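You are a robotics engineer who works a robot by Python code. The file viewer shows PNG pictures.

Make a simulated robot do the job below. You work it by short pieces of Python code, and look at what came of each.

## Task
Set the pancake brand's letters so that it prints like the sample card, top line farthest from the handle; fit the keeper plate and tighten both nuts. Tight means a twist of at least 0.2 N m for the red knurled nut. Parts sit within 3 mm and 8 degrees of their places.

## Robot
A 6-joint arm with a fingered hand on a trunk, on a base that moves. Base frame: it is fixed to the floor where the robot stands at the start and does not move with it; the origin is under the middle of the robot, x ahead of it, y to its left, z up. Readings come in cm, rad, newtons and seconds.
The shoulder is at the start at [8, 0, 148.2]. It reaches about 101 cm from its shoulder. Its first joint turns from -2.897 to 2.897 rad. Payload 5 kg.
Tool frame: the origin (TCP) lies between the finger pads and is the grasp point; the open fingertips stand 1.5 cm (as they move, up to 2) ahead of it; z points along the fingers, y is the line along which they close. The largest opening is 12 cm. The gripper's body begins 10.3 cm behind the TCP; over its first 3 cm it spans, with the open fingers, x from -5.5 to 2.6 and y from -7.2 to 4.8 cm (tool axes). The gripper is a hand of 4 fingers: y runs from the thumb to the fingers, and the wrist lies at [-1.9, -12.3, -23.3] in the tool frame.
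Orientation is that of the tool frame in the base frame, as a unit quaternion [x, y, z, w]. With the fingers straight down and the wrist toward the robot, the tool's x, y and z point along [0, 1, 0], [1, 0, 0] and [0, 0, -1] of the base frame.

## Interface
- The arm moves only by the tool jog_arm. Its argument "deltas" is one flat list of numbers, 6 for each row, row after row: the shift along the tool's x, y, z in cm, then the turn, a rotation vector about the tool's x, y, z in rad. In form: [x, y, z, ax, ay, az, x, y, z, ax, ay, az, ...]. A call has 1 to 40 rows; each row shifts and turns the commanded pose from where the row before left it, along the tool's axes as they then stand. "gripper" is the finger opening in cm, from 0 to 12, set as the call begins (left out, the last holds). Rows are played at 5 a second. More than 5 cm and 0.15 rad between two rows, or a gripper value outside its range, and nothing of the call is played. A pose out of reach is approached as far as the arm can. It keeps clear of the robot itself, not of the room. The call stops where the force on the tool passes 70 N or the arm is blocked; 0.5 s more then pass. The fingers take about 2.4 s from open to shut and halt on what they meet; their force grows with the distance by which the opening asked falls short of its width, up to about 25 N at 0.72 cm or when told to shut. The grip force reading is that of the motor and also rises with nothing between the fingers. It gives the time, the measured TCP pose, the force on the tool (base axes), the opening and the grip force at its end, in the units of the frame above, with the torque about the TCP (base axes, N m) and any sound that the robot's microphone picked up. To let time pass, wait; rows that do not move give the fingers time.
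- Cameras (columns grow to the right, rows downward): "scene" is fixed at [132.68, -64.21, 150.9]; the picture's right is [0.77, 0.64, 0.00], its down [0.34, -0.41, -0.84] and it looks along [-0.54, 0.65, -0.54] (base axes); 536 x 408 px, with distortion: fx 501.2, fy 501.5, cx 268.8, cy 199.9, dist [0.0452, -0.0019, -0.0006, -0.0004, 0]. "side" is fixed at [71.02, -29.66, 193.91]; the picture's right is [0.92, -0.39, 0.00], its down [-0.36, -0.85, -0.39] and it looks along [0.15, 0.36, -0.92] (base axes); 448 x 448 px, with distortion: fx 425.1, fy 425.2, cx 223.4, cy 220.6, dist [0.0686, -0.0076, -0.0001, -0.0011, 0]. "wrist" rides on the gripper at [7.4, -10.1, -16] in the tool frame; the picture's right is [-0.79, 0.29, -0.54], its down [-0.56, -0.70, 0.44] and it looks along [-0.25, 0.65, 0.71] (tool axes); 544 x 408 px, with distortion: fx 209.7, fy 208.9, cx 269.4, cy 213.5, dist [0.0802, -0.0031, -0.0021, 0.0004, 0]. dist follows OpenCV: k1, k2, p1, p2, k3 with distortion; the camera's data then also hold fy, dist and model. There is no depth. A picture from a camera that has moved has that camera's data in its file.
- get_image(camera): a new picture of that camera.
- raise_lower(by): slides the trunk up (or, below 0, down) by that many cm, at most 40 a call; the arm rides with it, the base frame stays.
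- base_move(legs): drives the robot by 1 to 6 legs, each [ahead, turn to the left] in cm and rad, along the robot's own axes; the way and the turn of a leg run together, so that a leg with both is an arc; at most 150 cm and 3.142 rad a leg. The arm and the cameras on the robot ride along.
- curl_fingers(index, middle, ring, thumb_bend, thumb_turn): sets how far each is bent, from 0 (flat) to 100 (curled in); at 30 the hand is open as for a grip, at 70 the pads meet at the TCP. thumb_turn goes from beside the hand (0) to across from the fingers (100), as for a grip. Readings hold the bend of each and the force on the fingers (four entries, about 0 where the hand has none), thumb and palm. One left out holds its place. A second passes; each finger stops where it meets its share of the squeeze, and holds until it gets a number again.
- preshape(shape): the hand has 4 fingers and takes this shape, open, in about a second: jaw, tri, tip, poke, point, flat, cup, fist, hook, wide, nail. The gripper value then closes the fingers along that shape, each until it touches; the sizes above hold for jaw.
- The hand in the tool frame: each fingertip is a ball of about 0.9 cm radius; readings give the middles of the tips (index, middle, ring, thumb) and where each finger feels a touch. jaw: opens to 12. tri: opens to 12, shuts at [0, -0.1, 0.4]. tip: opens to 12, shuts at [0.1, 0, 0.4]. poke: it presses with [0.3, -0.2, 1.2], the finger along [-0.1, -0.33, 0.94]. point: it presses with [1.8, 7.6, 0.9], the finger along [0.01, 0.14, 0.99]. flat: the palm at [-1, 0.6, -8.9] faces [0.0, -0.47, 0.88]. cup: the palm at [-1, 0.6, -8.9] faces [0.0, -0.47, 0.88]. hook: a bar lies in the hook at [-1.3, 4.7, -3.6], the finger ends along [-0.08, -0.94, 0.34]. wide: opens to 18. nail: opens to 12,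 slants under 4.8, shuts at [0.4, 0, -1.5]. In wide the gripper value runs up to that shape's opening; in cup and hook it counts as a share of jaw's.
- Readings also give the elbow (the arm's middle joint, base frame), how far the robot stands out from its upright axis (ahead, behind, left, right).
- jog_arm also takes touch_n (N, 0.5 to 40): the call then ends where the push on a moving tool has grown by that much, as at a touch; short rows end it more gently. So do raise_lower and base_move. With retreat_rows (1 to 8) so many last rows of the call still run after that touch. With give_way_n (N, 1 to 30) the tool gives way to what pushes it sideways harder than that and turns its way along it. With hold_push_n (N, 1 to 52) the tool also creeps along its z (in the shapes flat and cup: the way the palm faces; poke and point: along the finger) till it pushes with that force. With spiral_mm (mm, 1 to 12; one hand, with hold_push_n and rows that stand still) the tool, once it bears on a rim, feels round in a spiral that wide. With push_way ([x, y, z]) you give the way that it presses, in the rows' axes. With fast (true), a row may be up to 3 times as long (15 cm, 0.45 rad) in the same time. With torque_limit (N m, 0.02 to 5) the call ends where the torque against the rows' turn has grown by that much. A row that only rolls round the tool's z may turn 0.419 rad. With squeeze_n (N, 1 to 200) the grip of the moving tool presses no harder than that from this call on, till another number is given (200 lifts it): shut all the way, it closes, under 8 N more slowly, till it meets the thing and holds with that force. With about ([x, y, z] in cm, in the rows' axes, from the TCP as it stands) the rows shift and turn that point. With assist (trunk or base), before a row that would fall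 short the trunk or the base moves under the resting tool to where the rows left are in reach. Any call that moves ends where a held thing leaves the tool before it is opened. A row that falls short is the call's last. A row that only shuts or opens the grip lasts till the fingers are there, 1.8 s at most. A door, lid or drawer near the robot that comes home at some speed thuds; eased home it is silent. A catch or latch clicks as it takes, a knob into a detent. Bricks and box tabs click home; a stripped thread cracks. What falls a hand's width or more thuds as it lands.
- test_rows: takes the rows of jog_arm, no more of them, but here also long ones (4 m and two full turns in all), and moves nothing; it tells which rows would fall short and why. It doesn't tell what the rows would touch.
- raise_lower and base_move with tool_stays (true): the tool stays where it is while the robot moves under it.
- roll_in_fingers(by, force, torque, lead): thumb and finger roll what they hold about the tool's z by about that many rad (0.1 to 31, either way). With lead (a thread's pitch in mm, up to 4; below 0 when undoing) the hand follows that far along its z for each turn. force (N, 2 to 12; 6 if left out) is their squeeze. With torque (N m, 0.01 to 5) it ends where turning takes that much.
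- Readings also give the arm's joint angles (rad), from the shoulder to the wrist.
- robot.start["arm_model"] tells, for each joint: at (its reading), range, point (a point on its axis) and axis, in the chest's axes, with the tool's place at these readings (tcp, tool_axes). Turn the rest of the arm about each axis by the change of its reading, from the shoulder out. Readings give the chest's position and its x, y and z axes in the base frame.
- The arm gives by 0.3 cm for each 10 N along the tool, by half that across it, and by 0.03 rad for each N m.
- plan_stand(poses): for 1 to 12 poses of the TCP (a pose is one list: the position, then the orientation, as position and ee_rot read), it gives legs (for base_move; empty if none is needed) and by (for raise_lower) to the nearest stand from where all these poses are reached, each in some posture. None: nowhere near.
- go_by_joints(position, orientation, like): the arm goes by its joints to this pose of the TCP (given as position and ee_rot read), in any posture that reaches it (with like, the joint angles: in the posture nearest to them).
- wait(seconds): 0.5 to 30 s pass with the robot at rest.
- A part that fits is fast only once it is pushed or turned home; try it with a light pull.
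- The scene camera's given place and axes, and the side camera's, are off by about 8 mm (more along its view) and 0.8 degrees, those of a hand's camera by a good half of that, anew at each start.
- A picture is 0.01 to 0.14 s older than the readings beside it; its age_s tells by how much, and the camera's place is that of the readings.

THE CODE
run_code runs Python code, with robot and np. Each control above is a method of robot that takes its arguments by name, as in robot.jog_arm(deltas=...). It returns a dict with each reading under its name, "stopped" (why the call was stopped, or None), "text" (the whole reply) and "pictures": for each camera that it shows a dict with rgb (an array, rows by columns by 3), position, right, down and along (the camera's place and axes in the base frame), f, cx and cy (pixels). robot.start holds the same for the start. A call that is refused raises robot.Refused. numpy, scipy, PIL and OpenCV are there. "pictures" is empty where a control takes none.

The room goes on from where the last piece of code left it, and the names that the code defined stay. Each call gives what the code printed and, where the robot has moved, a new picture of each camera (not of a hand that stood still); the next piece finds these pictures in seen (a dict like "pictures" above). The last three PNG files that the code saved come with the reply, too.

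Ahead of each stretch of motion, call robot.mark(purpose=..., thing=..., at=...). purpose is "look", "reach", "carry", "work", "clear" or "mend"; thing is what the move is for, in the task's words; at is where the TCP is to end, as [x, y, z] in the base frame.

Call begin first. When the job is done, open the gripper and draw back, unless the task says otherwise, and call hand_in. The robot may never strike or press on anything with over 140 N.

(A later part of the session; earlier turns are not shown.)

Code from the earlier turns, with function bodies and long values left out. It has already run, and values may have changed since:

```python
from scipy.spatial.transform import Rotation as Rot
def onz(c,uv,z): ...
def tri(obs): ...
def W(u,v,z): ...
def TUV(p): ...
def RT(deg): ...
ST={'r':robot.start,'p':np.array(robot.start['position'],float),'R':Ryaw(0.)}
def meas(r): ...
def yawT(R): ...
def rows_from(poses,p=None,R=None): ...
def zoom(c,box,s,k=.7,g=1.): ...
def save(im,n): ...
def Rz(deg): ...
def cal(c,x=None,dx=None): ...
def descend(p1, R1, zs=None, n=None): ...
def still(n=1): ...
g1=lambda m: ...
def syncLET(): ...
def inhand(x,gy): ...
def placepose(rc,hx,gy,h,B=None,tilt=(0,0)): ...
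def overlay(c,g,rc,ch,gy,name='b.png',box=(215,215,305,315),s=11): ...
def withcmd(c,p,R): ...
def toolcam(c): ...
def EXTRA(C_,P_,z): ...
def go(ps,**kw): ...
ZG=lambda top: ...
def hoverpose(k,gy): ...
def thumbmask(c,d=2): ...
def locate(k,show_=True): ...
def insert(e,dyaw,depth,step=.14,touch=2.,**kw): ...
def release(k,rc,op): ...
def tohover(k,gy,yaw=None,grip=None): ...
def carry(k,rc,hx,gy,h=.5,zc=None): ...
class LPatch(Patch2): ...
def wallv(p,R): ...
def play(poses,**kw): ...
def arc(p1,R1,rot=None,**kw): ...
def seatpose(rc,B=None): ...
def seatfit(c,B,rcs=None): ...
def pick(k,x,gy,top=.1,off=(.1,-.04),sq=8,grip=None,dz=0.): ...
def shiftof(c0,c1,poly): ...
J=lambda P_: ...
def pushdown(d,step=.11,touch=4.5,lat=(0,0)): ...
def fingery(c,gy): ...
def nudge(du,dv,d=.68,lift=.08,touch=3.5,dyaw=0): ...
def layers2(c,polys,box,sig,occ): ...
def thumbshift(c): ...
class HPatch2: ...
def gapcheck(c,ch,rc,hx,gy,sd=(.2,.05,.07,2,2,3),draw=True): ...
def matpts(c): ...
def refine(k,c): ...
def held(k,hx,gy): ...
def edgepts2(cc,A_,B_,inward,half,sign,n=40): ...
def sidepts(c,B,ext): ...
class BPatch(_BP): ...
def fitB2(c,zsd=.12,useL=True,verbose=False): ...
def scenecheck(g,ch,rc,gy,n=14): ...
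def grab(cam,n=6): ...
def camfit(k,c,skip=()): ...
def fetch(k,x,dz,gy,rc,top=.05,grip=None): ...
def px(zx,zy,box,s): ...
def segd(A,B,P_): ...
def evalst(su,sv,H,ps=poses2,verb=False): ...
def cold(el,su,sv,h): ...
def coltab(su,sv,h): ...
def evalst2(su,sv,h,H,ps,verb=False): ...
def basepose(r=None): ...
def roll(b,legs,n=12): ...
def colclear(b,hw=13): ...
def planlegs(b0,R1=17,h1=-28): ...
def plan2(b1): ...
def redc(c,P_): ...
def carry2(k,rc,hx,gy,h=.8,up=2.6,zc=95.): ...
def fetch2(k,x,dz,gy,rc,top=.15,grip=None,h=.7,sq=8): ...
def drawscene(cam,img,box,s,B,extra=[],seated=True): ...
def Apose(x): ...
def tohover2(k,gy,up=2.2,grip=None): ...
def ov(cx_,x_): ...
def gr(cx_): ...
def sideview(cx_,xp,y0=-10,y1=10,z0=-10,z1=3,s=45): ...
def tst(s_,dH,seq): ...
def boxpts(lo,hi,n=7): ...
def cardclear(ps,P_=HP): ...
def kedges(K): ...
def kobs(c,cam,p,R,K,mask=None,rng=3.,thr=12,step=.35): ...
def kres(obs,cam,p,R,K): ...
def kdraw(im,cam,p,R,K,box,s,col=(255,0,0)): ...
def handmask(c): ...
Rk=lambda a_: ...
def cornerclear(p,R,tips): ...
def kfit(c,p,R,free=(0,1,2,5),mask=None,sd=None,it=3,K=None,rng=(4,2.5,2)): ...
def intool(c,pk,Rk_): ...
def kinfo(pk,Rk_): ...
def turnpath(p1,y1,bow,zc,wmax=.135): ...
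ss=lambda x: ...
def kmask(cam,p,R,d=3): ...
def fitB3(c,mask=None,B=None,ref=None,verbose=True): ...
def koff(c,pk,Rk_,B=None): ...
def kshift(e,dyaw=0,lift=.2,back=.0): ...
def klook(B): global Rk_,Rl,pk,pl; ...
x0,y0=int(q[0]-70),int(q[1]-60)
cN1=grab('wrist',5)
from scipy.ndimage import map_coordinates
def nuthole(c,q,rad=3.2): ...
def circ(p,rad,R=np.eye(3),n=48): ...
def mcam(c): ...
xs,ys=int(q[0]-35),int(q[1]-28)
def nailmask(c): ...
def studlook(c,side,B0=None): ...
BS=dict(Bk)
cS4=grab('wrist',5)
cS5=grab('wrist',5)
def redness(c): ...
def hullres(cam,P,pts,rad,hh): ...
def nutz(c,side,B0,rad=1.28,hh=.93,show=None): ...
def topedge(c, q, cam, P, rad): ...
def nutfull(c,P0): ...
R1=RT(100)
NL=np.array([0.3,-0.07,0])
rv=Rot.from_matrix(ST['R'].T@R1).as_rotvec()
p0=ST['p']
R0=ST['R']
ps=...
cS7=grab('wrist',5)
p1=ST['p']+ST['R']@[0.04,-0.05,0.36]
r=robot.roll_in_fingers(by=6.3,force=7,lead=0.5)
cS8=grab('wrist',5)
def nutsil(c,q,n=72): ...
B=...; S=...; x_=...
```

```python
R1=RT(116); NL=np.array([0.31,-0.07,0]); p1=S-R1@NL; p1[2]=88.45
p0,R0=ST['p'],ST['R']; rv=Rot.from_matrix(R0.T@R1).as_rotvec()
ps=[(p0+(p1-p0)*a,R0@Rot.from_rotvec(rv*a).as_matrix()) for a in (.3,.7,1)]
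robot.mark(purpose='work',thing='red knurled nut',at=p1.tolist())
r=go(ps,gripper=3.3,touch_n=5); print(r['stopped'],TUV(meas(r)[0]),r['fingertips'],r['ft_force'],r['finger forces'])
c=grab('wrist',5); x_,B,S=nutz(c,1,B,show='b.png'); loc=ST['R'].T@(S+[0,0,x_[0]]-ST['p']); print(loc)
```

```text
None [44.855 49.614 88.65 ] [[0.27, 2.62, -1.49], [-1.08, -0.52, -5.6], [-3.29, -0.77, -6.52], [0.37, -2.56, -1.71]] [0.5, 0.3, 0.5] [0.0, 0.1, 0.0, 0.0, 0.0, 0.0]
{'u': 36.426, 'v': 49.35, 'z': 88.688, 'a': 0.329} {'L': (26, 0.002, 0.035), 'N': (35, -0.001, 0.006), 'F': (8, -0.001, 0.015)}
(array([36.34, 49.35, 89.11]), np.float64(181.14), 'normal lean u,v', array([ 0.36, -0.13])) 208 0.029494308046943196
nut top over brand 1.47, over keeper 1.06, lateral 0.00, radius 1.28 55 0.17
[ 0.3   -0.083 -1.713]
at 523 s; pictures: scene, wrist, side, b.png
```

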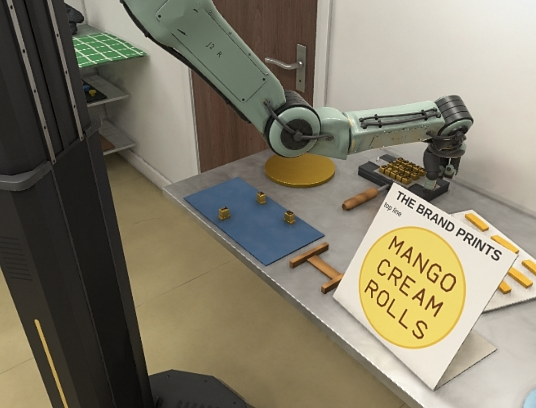

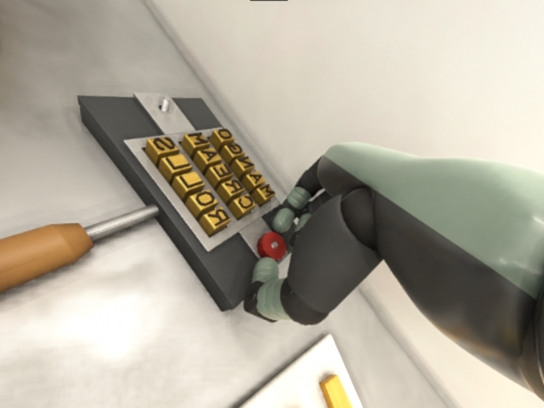

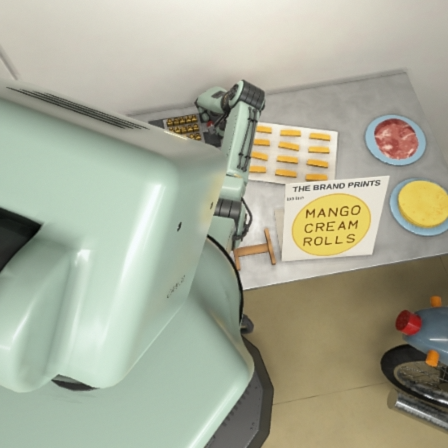

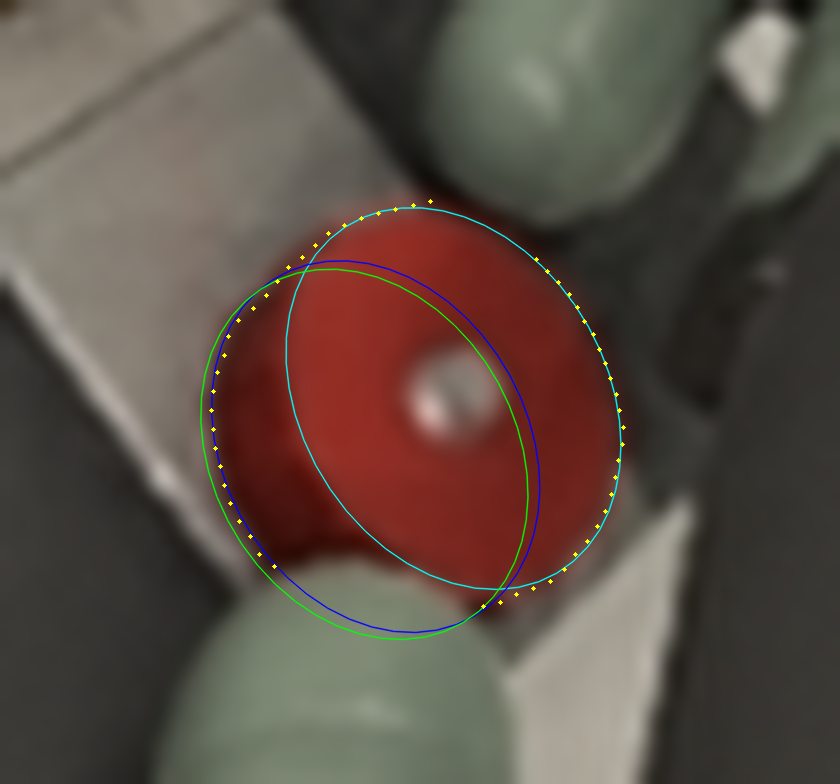

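```python
p1=ST['p']+[0,0,-.25]
r=play([(p1,ST['R'])]*2); 
r=play(still(),gripper=0,squeeze_n=18); print(r['text'][:520]); print(TUV(meas(r)[0]))
cS9=grab('wrist',5); x_,B,S=nutz(cS9,1,B,show='b.png'); loc=ST['R'].T@(S+[0,0,x_[0]]-ST['p']); print(loc)
```

```text
time_s: 524.9
position: [96.79, 41.0, 88.31]
ee_rot: [-0.114, 0.994, -0.002, -0.003]
ft_force: [0.0, -0.1, 1.0]
mean force: [0.08, 0.02, 0.77]
moment: [-0.01, -0.01, -0.2]
opening: 3.2
grasp_force: 17.7
shape: nail
bend: [70.0, 97.0, 99.0, 48.0, 100.0]
finger forces: [13.6, 0.0, 0.1, 0.0, 13.7, 0.1]
fingertips: [[0.27, 2.62, -1.49], [-1.09, -0.41, -6.3], [-3.33, -0.73, -7.2], [0.27, -2.52, -1.61]]
touch: [[0.82, 2.06, -0.6], -, -, [-0.11, -1.81, -0.66]]
joint angles: [-0.499, 0.569, 0.0, 1.005, 0.501, -1.15, -0.918
[44.92  49.598 88.31 ]
{'u': 36.45, 'v': 49.306, 'z': 88.704, 'a': 0.612} {'L': (25, 0.0, 0.035), 'N': (35, 0.001, 0.006), 'F': (8, -0.002, 0.015)}
(array([36.36, 49.3 , 89.11]), np.float64(181.38), 'normal lean u,v', array([ 0.36, -0.13])) 201 0.02489117106670591
nut top over brand 1.45, over keeper 1.04, lateral 0.01, radius 1.28 55 0.24
[ 0.28  -0.097 -1.957]
at 525 s; pictures: scene, wrist, side, b.png
```

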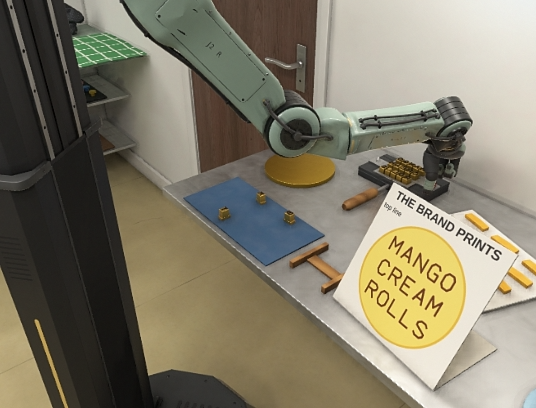

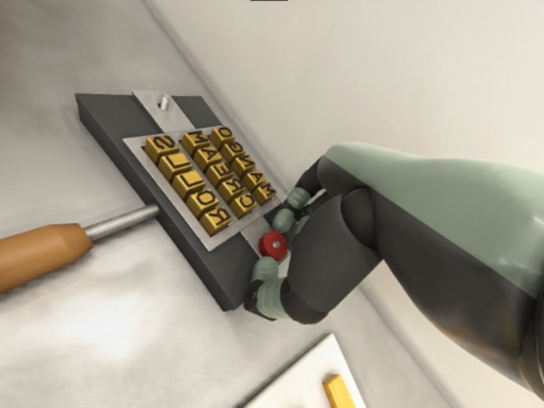

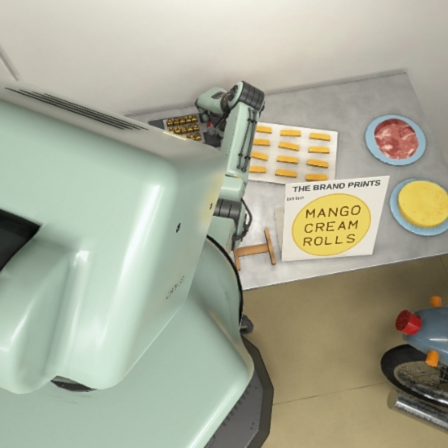

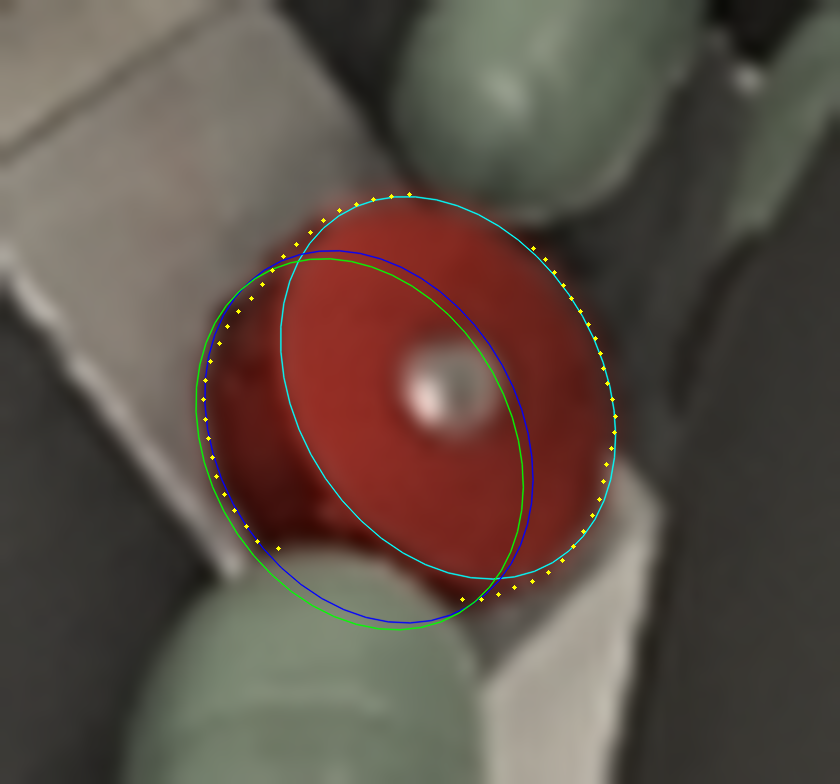

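```python
robot.mark(purpose='mend',thing='red knurled nut',at=(ST['p']+[0,0,.27]).tolist())
p0=ST['p']; p1=p0+[0,0,.27]
r=play([(p0,ST['R']),(p0,ST['R']),(p1,ST['R']),(p1,ST['R'])],gripper=3.6); print(TUV(meas(r)[0]),r['opening'],r['finger forces'])
c=grab('wrist',5); x_,B,S=nutz(c,1,B); loc=ST['R'].T@(S+[0,0,x_[0]]-ST['p']); print(loc)
if loc[2]>-1.76:
    robot.mark(purpose='work',thing='red knurled nut',at=ST['p'].tolist())
    r=play(still(),gripper=0,squeeze_n=18); print(r['text'][:520]); print(TUV(meas(r)[0]))
    cS9=grab('wrist',5); x_,B,S=nutz(cS9,1,B,show='b.png'); loc=ST['R'].T@(S+[0,0,x_[0]]-ST['p']); print(loc)
```

```text
[44.863 49.575 88.69 ] 3.54 [0.1, 0.1, 0.1, 0.1, 0.0, 0.0]
{'u': 36.456, 'v': 49.33, 'z': 88.666, 'a': 0.404} {'L': (25, 0.002, 0.038), 'N': (35, -0.0, 0.006), 'F': (7, 0.002, 0.005)}
(array([36.37, 49.33, 89.09]), np.float64(181.25), 'normal lean u,v', array([ 0.36, -0.13])) 208 0.027768115050988307
nut top over brand 1.48, over keeper 1.05, lateral 0.01, radius 1.28 57 0.2
[ 0.277 -0.105 -1.671]
time_s: 527.8
position: [96.69, 40.99, 88.59]
ee_rot: [-0.116, 0.993, -0.001, -0.003]
ft_force: [-0.6, 0.9, -0.1]
mean force: [-0.07, 0.58, 0.02]
moment: [-0.06, -0.02, -0.03]
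opening: 2.03
grasp_force: 9.0
shape: nail
bend: [73.0, 95.0, 97.0, 48.0, 100.0]
finger forces: [8.9, 0.0, 0.1, 0.1, 6.9, 0.1]
fingertips: [[0.45, 1.72, -1.5], [-1.12, -0.52, -5.9], [-3.32, -0.82, -6.92], [0.29, -2.05, -1.72]]
touch: [[0.34, 1.25, -1.38], -, -, [0.11, -1.4, -1.26]]
joint angles: [-0.499, 0.571, 0.0, 1.011, 0.501, -1.159, -0.9
[44.824 49.567 88.59 ]
{'u': 36.502, 'v': 49.239, 'z': 88.743, 'a': 0.443} {'L': (27, 0.001, 0.042), 'R': (3, 0.005, 0.004), 'N': (35, -0.0, 0.006), 'F': (8, -0.005, 0.014)}
(array([36.39, 49.25, 89.12]), np.float64(181.2), 'normal lean u,v', array([ 0.36, -0.13])) 211 0.026182257015674892
nut top over brand 1.44, over keeper 1.06, lateral 0.03, radius 1.27 46 0.49
[ 0.273 -0.202 -1.71 ]
at 528 s; pictures: scene, wrist, side, b.png
```

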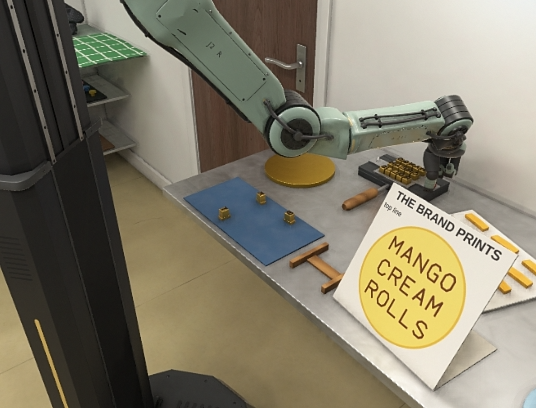

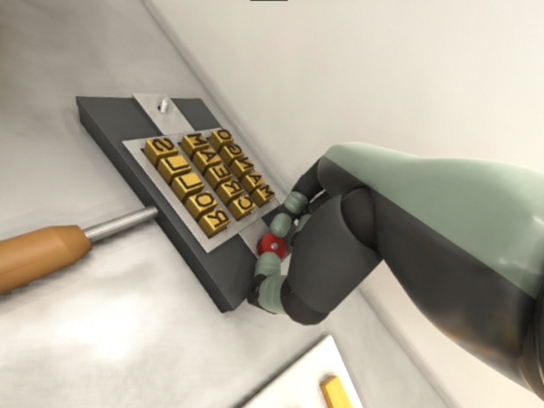

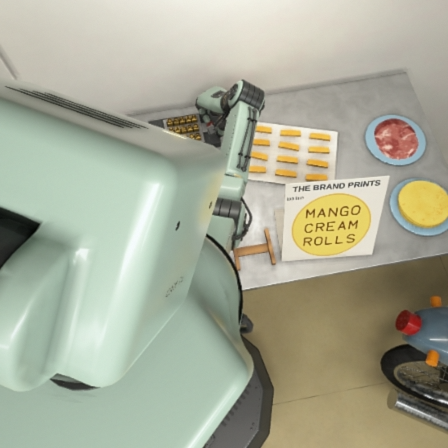

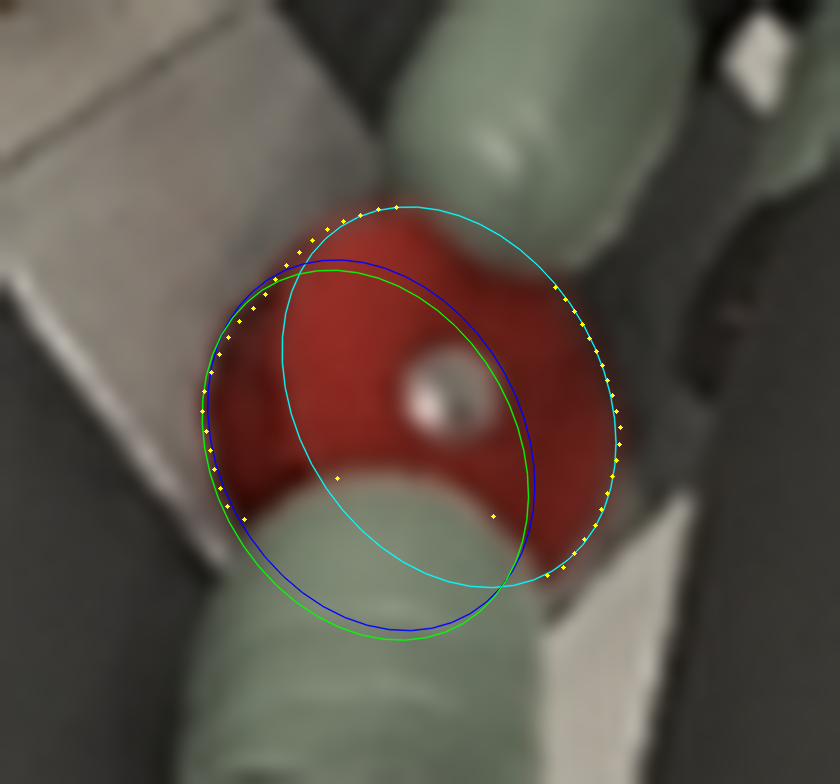

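```python
robot.mark(purpose='work',thing='red knurled nut',at=ST['p'].tolist())
r=robot.jog_arm(deltas=[0]*6+[0,0,0,0,0,.05]*14,about=[0.29,-0.15,-1.3],torque_limit=0.3); ST['r']=r; print(r['text']); ST['p'],ST['R']=meas(r); print(TUV(ST['p']),yawT(ST['R']))
cS10=grab('wrist',5); x_,B,S=nutz(cS10,1,B,show='b.png'); loc=ST['R'].T@(S+[0,0,x_[0]]-ST['p']); print(loc)
```

```text
time_s: 532.8
position: [96.86, 40.87, 88.59]
ee_rot: [0.226, 0.974, 0.001, 0.0]
ft_force: [1.2, 1.2, 0.9]
moment: [0.0, 0.03, 0.25]
opening: 1.88
grasp_force: 18.0
shape: nail
bend: [73.0, 100.0, 100.0, 48.0, 100.0]
finger forces: [16.6, 0.1, 0.0, 0.1, 15.8, 0.0]
fingertips: [[0.54, 1.79, -1.5], [-1.1, -0.19, -7.03], [-3.21, -0.65, -7.8], [0.09, -2.0, -1.76]]
touch: [[0.26, 1.21, -0.94], -, -, [0.52, -1.34, -0.98]]
joint angles: [-0.62, 0.424, 0.0, 1.257, 0.005, -1.033, -0.009]
elbow: [78.02, -1.73, 112.03]
joints allow a turn about the tool's z of: [1.396, -1.222]
trunk travel left (down, up): [-75.3, 8.7]
robot x, y, heading: [61.72, -23.64, 0.488]
stands out: [67.9, 29.6, 45.7, 33.8]
chest position: [61.85, -23.58, 147.48]
chest axes: [[0.8832, 0.469, -0.0002], [-0.469, 0.8832, -0.0003], [0.0, 0.0003, 1.0]]
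stops so far: 1, the hardest at 92 N
[45.016 49.486 88.59 ] 76.37330009492555
{'u': 29.37, 'v': 49.31, 'z': 88.809, 'a': 0.293} {'R': (8, -0.0, 0.084), 'N': (18, 0.0, 0.024), 'F': (11, 0.0, 0.038)}
(array([29.23, 49.39, 89.13]), np.float64(178.83), 'normal lean u,v', array([ 0.36, -0.13])) 76 0.04056581024184913
code175:25: RuntimeWarning: Mean of empty slice.
  print('nut top over brand %.2f, over keeper %.2f, lateral %.2f, radius %.2f'%(o.x[0],o.x[0]-(pk[2]-S[2]),o.x[1],o.x[2]),len(pts),np.abs(o.fun).mean().round(2))
numpy/_core/_methods.py:144: RuntimeWarning: invalid value encountered in scalar divide
  ret = ret.dtype.type(ret / rcount)
nut top over brand 1.70, over keeper 1.38, lateral 0.01, radius 1.28 0 nan
[ 7.206 -1.881 -1.92 ]
at 533 s; pictures: scene, wrist, side, b.png
```

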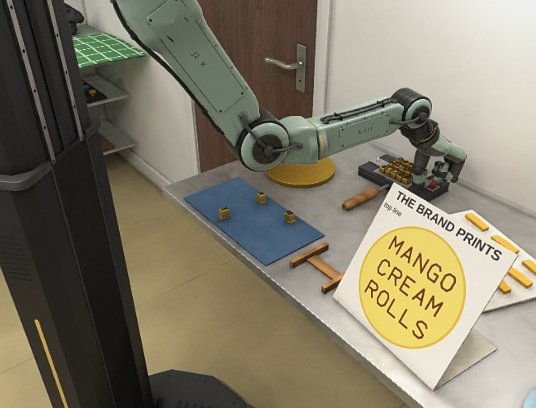

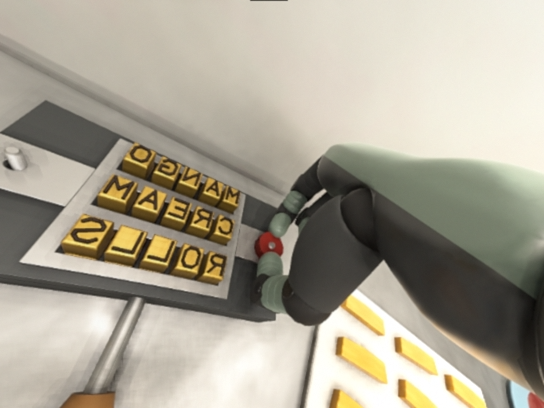

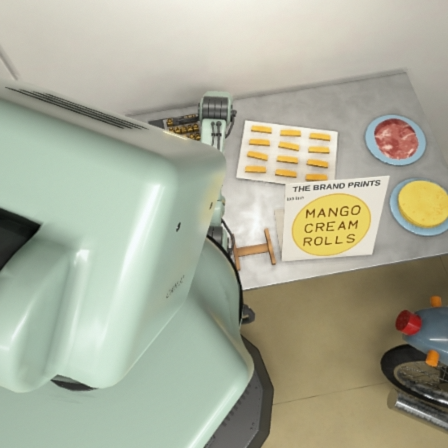

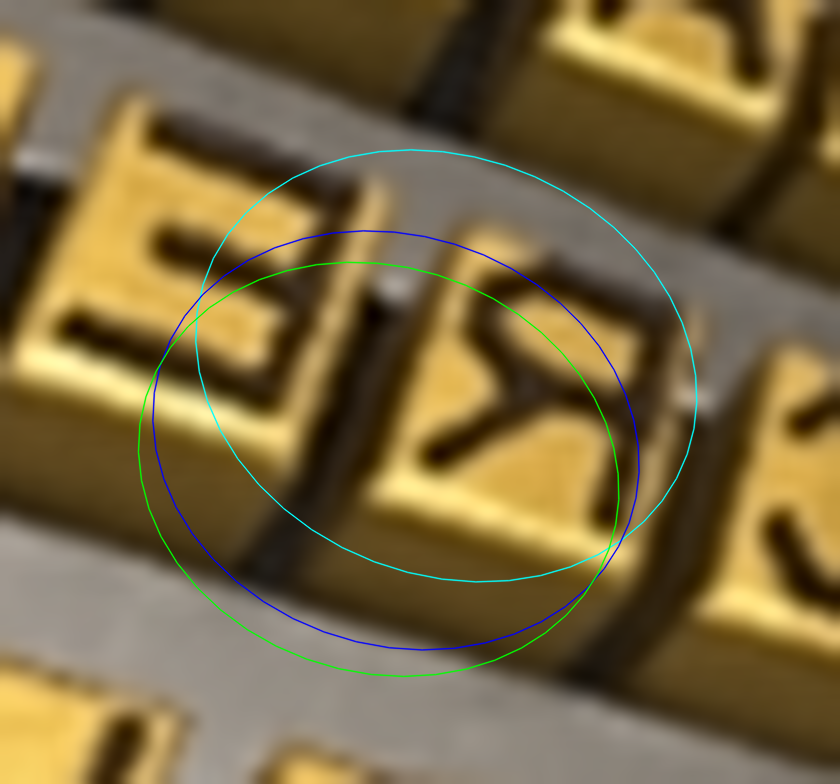

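```python
B=dict(BS); B.update(u=36.48,v=49.3,z=88.72,a=.42); S=W(B['u'],B['v'],B['z'])+Rz(90+B['a'])@[8.2,0,0]
bx=(245,220,300,272)
save(np.hstack([zoom(c_,bx,12,1.2,.7) for c_ in (cS9,cS10)]),'a.png')
save(zoom(cS10,(190,220,320,335),8,.7,.8),'w.png')
s=grab('scene',10)
save(zoom(s,(xs,ys,xs+60,ys+45),16),'s.png')
g_=robot.get_image(camera='wrist'); print([k for k in g_ if k!='pictures'])
```

```text
['stopped', 'text', 'taken']
at 533 s; pictures: a.png, w.png, s.png
```

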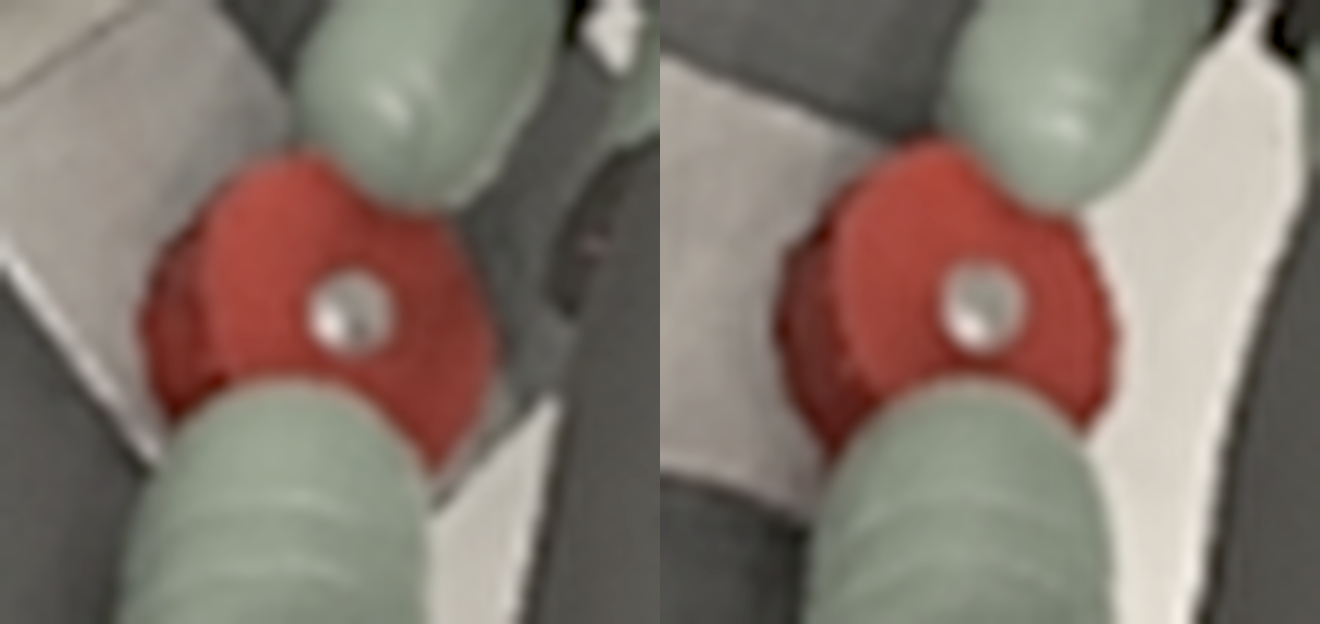

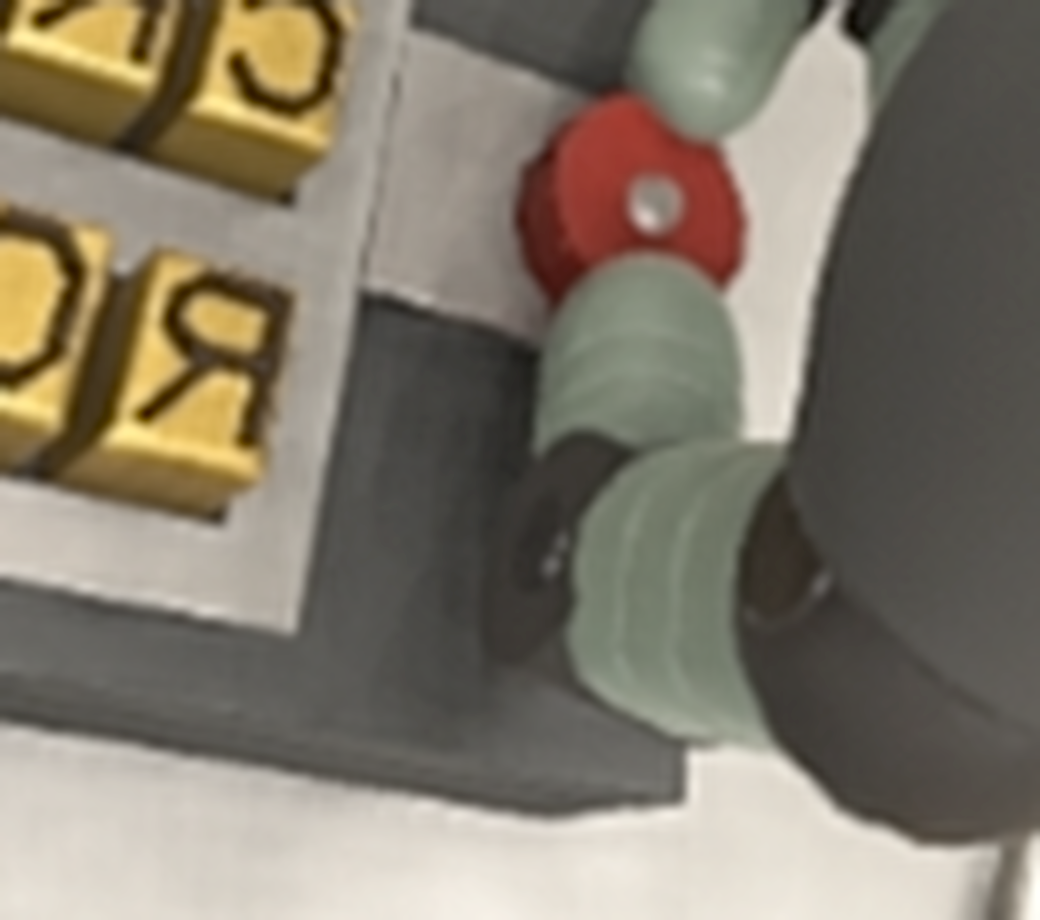

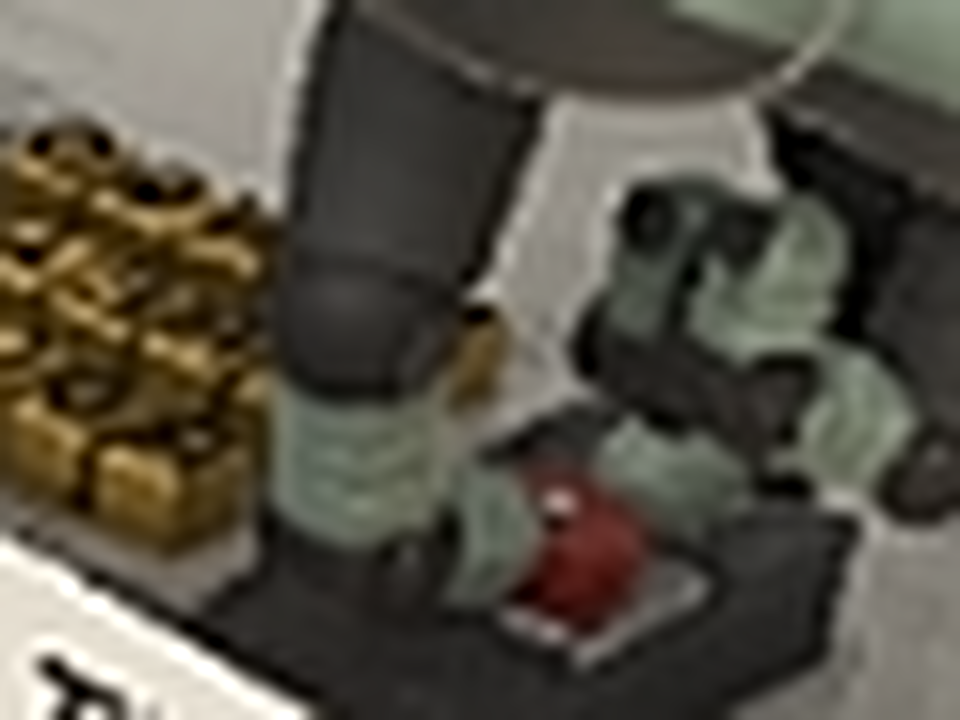

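```python
robot.mark(purpose='work',thing='red knurled nut',at=ST['p'].tolist())
r=robot.jog_arm(deltas=[0]*12+[0,0,0,0,0,.04]*5,gripper=0,squeeze_n=25,about=[0.33,-0.1,-1.2],torque_limit=0.1); ST['r']=r; print(r['text']); ST['p'],ST['R']=meas(r); print(TUV(ST['p']),yawT(ST['R']))
cS11=grab('wrist',5)
save(np.hstack([zoom(c_,bx,12,1.2,.7) for c_ in (cS10,cS11)]),'a.png')
save(zoom(cS11,(190,220,320,335),8,.7,.8),'w.png')
```

```text
time_s: 534.6
position: [96.92, 40.76, 88.68]
ee_rot: [0.286, 0.958, 0.001, 0.0]
ft_force: [2.3, 0.0, 0.6]
moment: [-0.06, 0.03, 0.29]
opening: 1.84
grasp_force: 25.1
shape: nail
bend: [73.0, 100.0, 100.0, 48.0, 100.0]
finger forces: [22.0, 0.0, 0.1, 0.0, 21.6, 0.0]
fingertips: [[0.39, 1.89, -1.51], [-1.1, -0.19, -7.03], [-3.21, -0.65, -7.8], [0.23, -2.0, -1.71]]
touch: [[0.22, 1.22, -1.01], -, -, [0.52, -1.44, -0.9]]
joint angles: [-0.648, 0.419, 0.0, 1.264, -0.099, -1.044, 0.166]
elbow: [77.36, -1.85, 111.97]
joints allow a turn about the tool's z of: [1.396, -1.396]
trunk travel left (down, up): [-75.5, 8.5]
robot x, y, heading: [61.72, -23.64, 0.488]
stands out: [67.6, 29.6, 45.1, 33.8]
chest position: [61.86, -23.52, 147.7]
chest axes: [[0.8832, 0.469, -0.0002], [-0.469, 0.8832, 0.0001], [0.0002, 0.0, 1.0]]
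stops so far: 1, the hardest at 92 N
stopped in row 6: the torque grew by the amount asked; the commanded pose is now the measured one
[45.099 49.392 88.68 ] 69.25517630080144
at 535 s; pictures: scene, wrist, side, a.png, w.png
```

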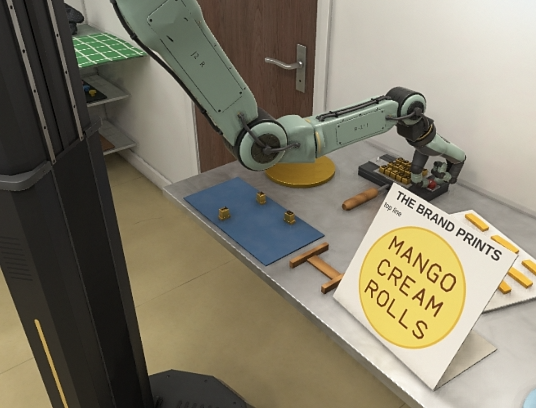

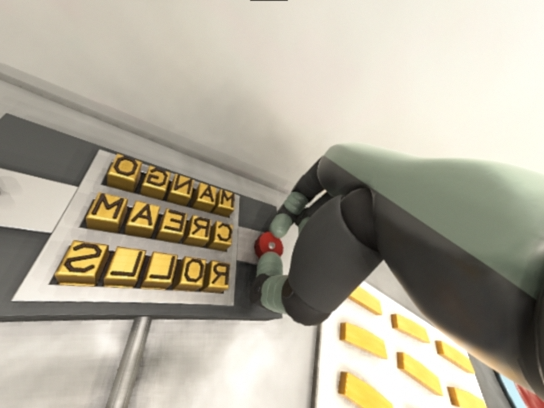

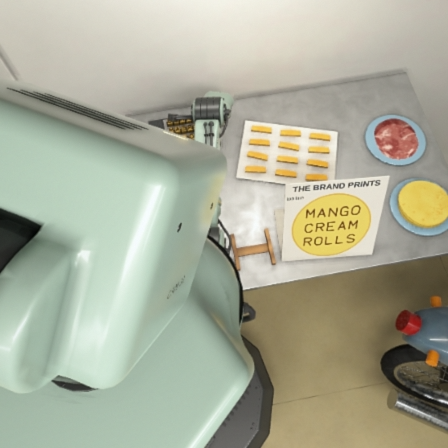

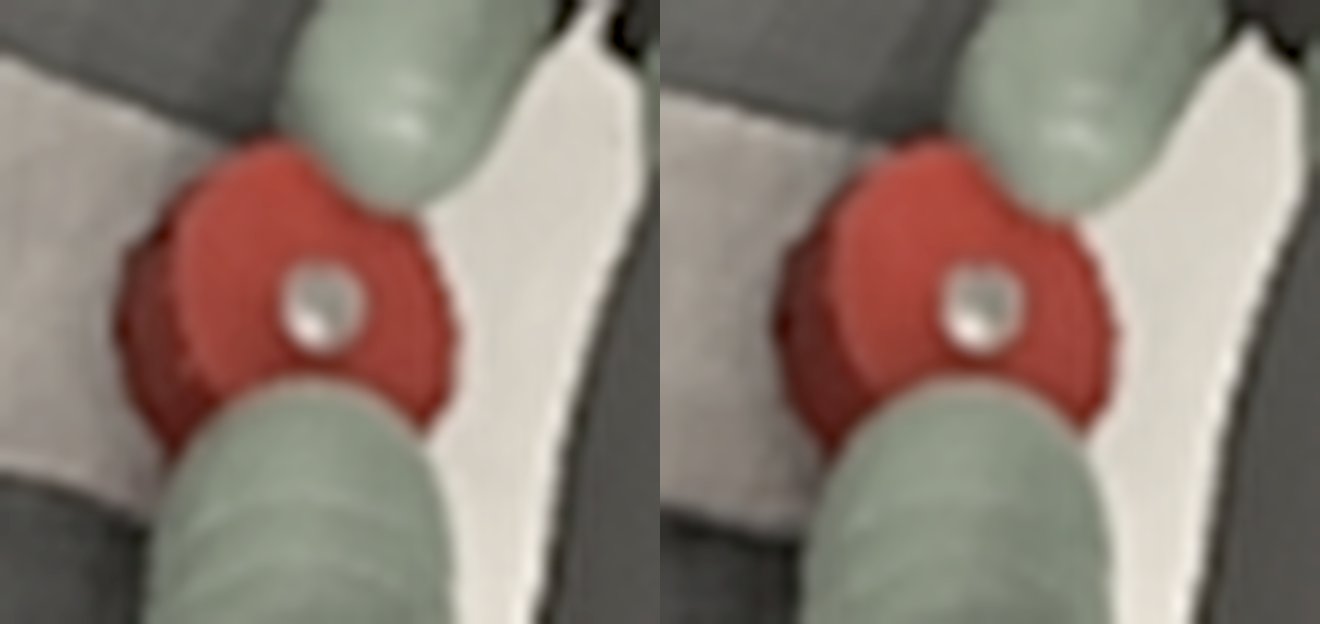

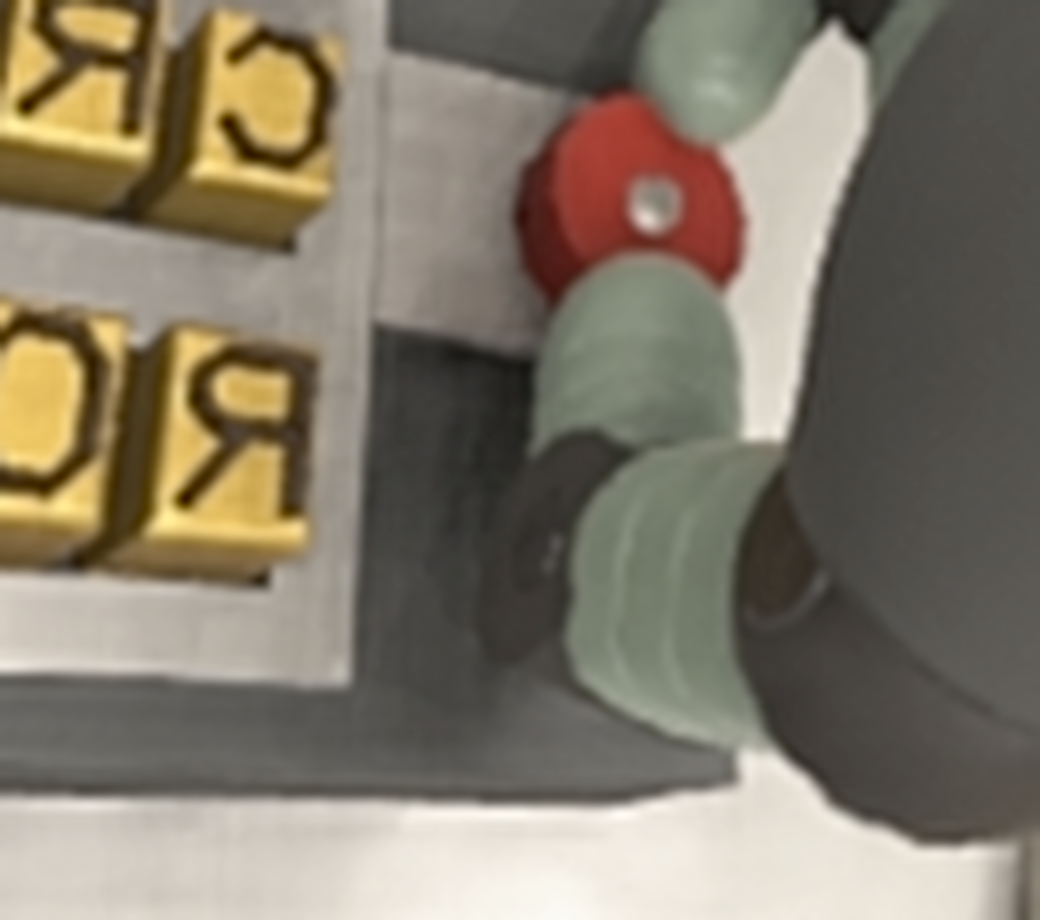

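```python
s=grab('scene',4); cs=cal(s)
print('wall foot',[TUV(onz(cs,np.array(uv,float),0)[0]).round(1) for uv in ((130,158),(160,183))])
print('table left edge',[TUV(onz(cs,np.array(uv,float),86.5)[0]).round(1) for uv in ((165,186),(240,158),(325,127))])
# door handle from scene and an earlier wrist view is not needed if the wall is far
q2=redc(cN1,W(5.4,48.2,87.1)); print(TUV(onz(cal(cN1),q2,87.3)[0]))
R1=RT(110); p1=W(5.4,48.2,89.3)-R1@[0.32,-0.07,0]
ps=arc(p1,R1,up=2.8,down=2.0,zc=93.6,vmax=4.4)
print(len(ps),[np.round(TUV(p),1).tolist() for p,R in ps]); print(robot.test_rows(deltas=rows_from(ps))['text'])
print(max(wallv(p,R) for p,R in ps))
```

```text
wall foot [array([-182.8,   63.8,    0. ]), array([-141.6,   63.4,    0. ])]
table left edge [array([-0.3,  1.3, 86.5]), array([-0.6, 25. , 86.5]), array([-0.5, 58. , 86.5])]
[ 5.389 47.938 87.3  ]
15 [[45.1, 49.4, 89.4], [45.1, 49.4, 91.3], [43.0, 49.3, 93.2], [38.9, 49.2, 93.6], [34.6, 49.1, 93.6], [30.3, 49.0, 93.6], [26.0, 48.9, 93.6], [21.7, 48.8, 93.6], [17.4, 48.7, 93.6], [13.2, 48.6, 93.6], [9.4, 48.5, 93.5], [6.7, 48.4, 92.6], [5.7, 48.4, 91.0], [5.7, 48.4, 89.7], [5.7, 48.4, 89.3]]
every row is in reach
fingertips at the last pose, as now bent (base frame): [[57.6, 50.4, 90.8], [59.4, 48.6, 96.3], [61.6, 48.5, 97.1], [58.3, 46.7, 91.0]]
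-16.50769445229089
at 535 s; pictures: scene, wrist, side
```

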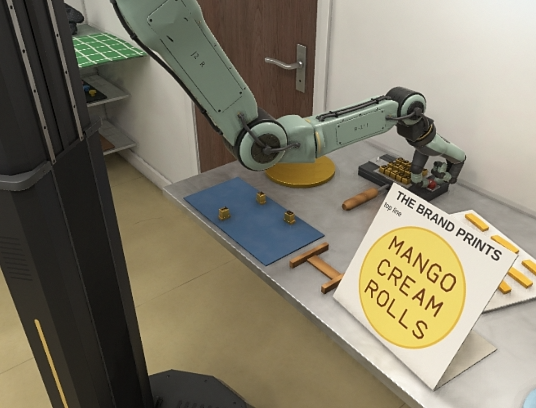

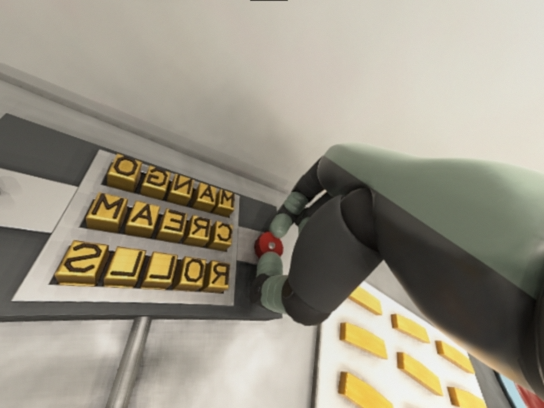

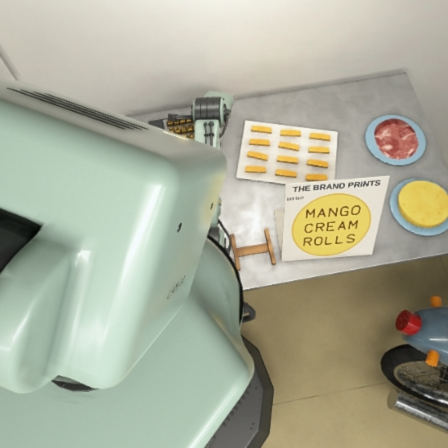

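```python
robot.mark(purpose='clear',thing='red knurled nut',at=(ST['p']+[0,0,.1]).tolist())
r=play([(ST['p'],ST['R']),(ST['p']+[0,0,.05],ST['R']),(ST['p']+[0,0,.1],ST['R'])],gripper=3.6); print(r['opening'],r['finger forces'],r['moment'])
R1=RT(110); p1=W(5.4,48.1,88.2)-R1@[0.32,-0.07,0]
ps=arc(p1,R1,up=2.8,down=2.5,zc=93.6,vmax=4.4)
robot.mark(purpose='reach',thing='red knurled nut',at=p1.tolist())
r=go(ps); print(r['stopped'],TUV(meas(r)[0]),r['fingertips'],r['opening'],r['chest position'])
cM1=grab('wrist',5)
save(zoom(cM1,(210,190,320,300),8),'w.png')
s=grab('scene',10)
save(zoom(s,(x0,y0,x0+140,y0+100),7),'s.png')
```

```text
3.6 [0.0, 0.0, 0.1, 0.0, 0.0, 0.1] [0.0, 0.01, 0.01]
None [ 5.604 48.738 88.13 ] [[0.31, 2.68, -1.5], [-1.1, -0.43, -5.55], [-3.32, -0.75, -6.6], [0.29, -2.8, -1.59]] 3.6 [61.81, -23.5, 147.7]
at 540 s; pictures: scene, wrist, side, w.png, s.png
```

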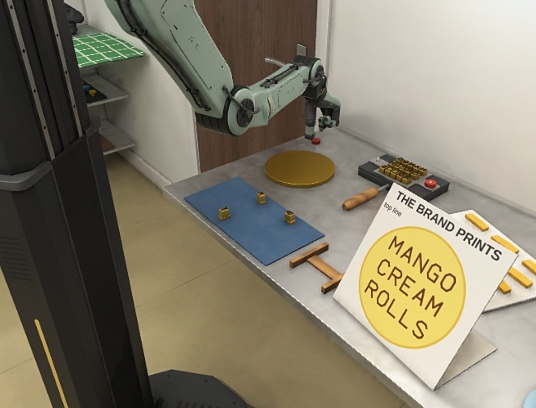

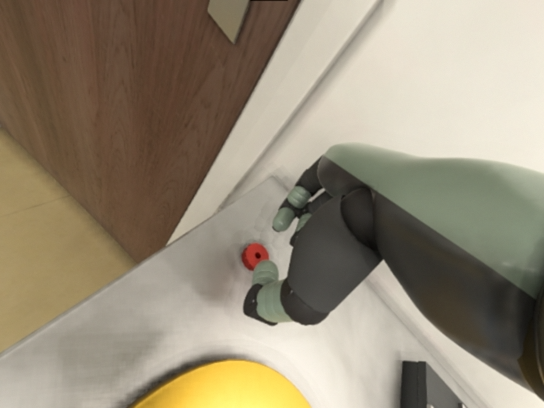

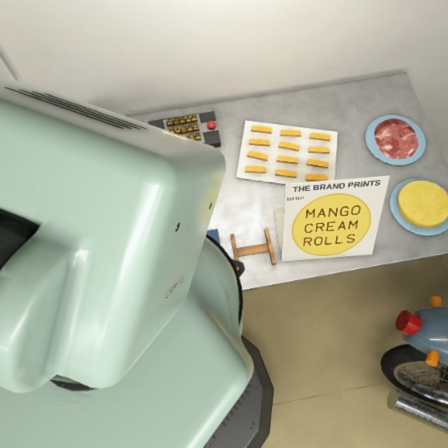

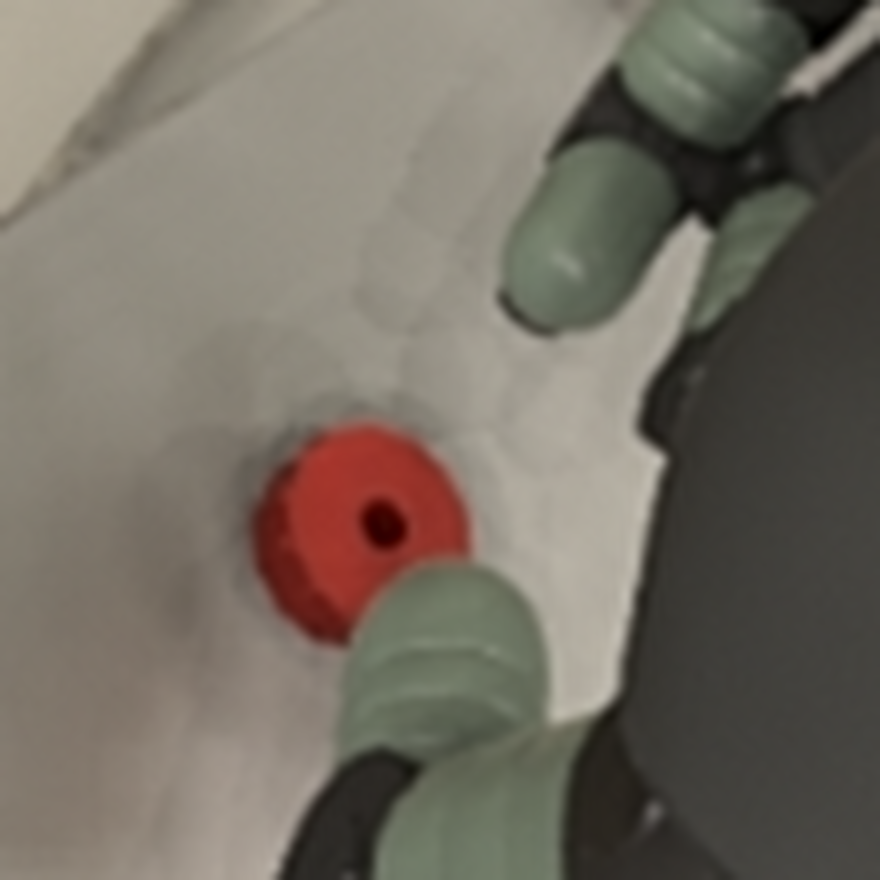

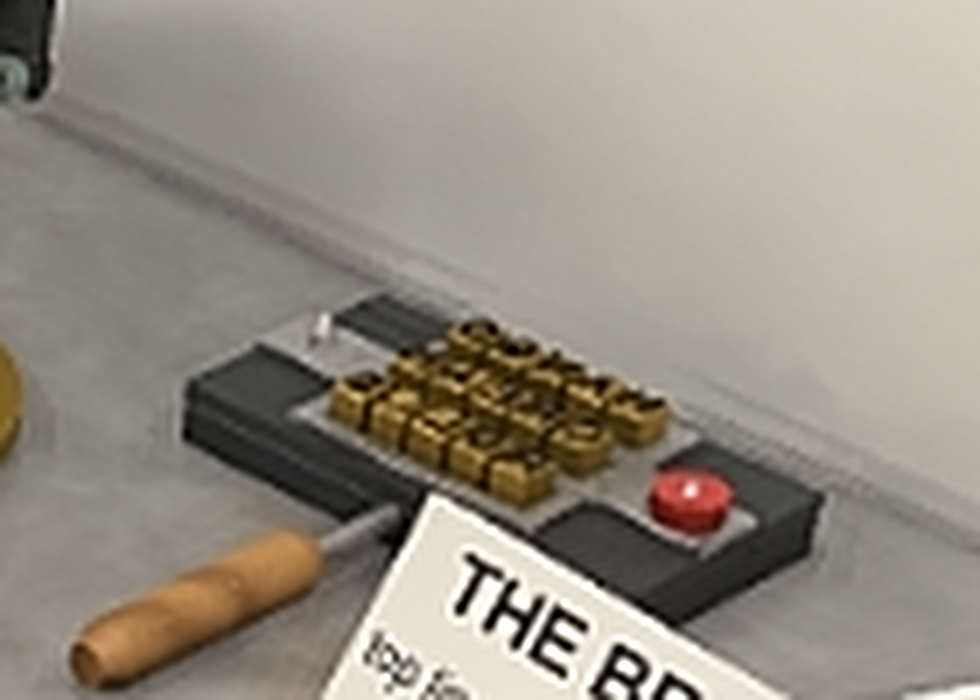

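```python
hM1=nuthole(cM1,[210+382/8,190+525/8]); ccM=cal(cM1)
P=onz(ccM,hM1,87.45)[0]; print(hM1,TUV(P),ST['R'].T@(P-ST['p']))
p1=P-ST['R']@[0.31,-0.08,0]; p1[2]=86.3
robot.mark(purpose='reach',thing='red knurled nut',at=p1.tolist())
r=play(descend(p1,ST['R'],n=4),touch_n=4); print(r['stopped'],r['fingertips'],r['opening'],r['ft_force'],TUV(meas(r)[0]),TUV(ST['p']))
cM2=grab('wrist',5)
q=redc(cM2,P); hM2=nuthole(cM2,q+[2.5,-1.5]); print(q,hM2)
X,e=tri([(ccM,hM1),(cal(cM2),hM2)]); print(TUV(X),e)
for z in (87.35,87.45,87.55): 
    P=onz(cal(cM2),hM2,z)[0]; print(z,TUV(P), ST['R'].T@(P-ST['p']))
save(zoom(cM2,(230,200,320,300),10),'w.png')
```

```text
[257.499 255.353] [ 5.362 47.688 87.45 ] [ 0.497 -0.444  0.75 ]
None [[0.31, 2.68, -1.5], [-1.1, -0.43, -5.55], [-3.32, -0.75, -6.6], [0.29, -2.8, -1.59]] 3.6 [0.1, 0.1, -0.2] [ 5.577 48.353 86.29 ] [ 5.626 47.869 86.3  ]
[267.403 247.88 ] [270.666 246.761]
[ 5.4   47.849 87.219] [array([0., 0.]), array([-0., -0.])]
87.35 [ 5.377 47.742 87.35 ] [ 0.277 -0.034 -1.05 ]
87.45 [ 5.359 47.661 87.45 ] [ 0.322 -0.105 -1.15 ]
87.55 [ 5.341 47.579 87.55 ] [ 0.367 -0.175 -1.25 ]
at 541 s; pictures: scene, wrist, side, w.png
```

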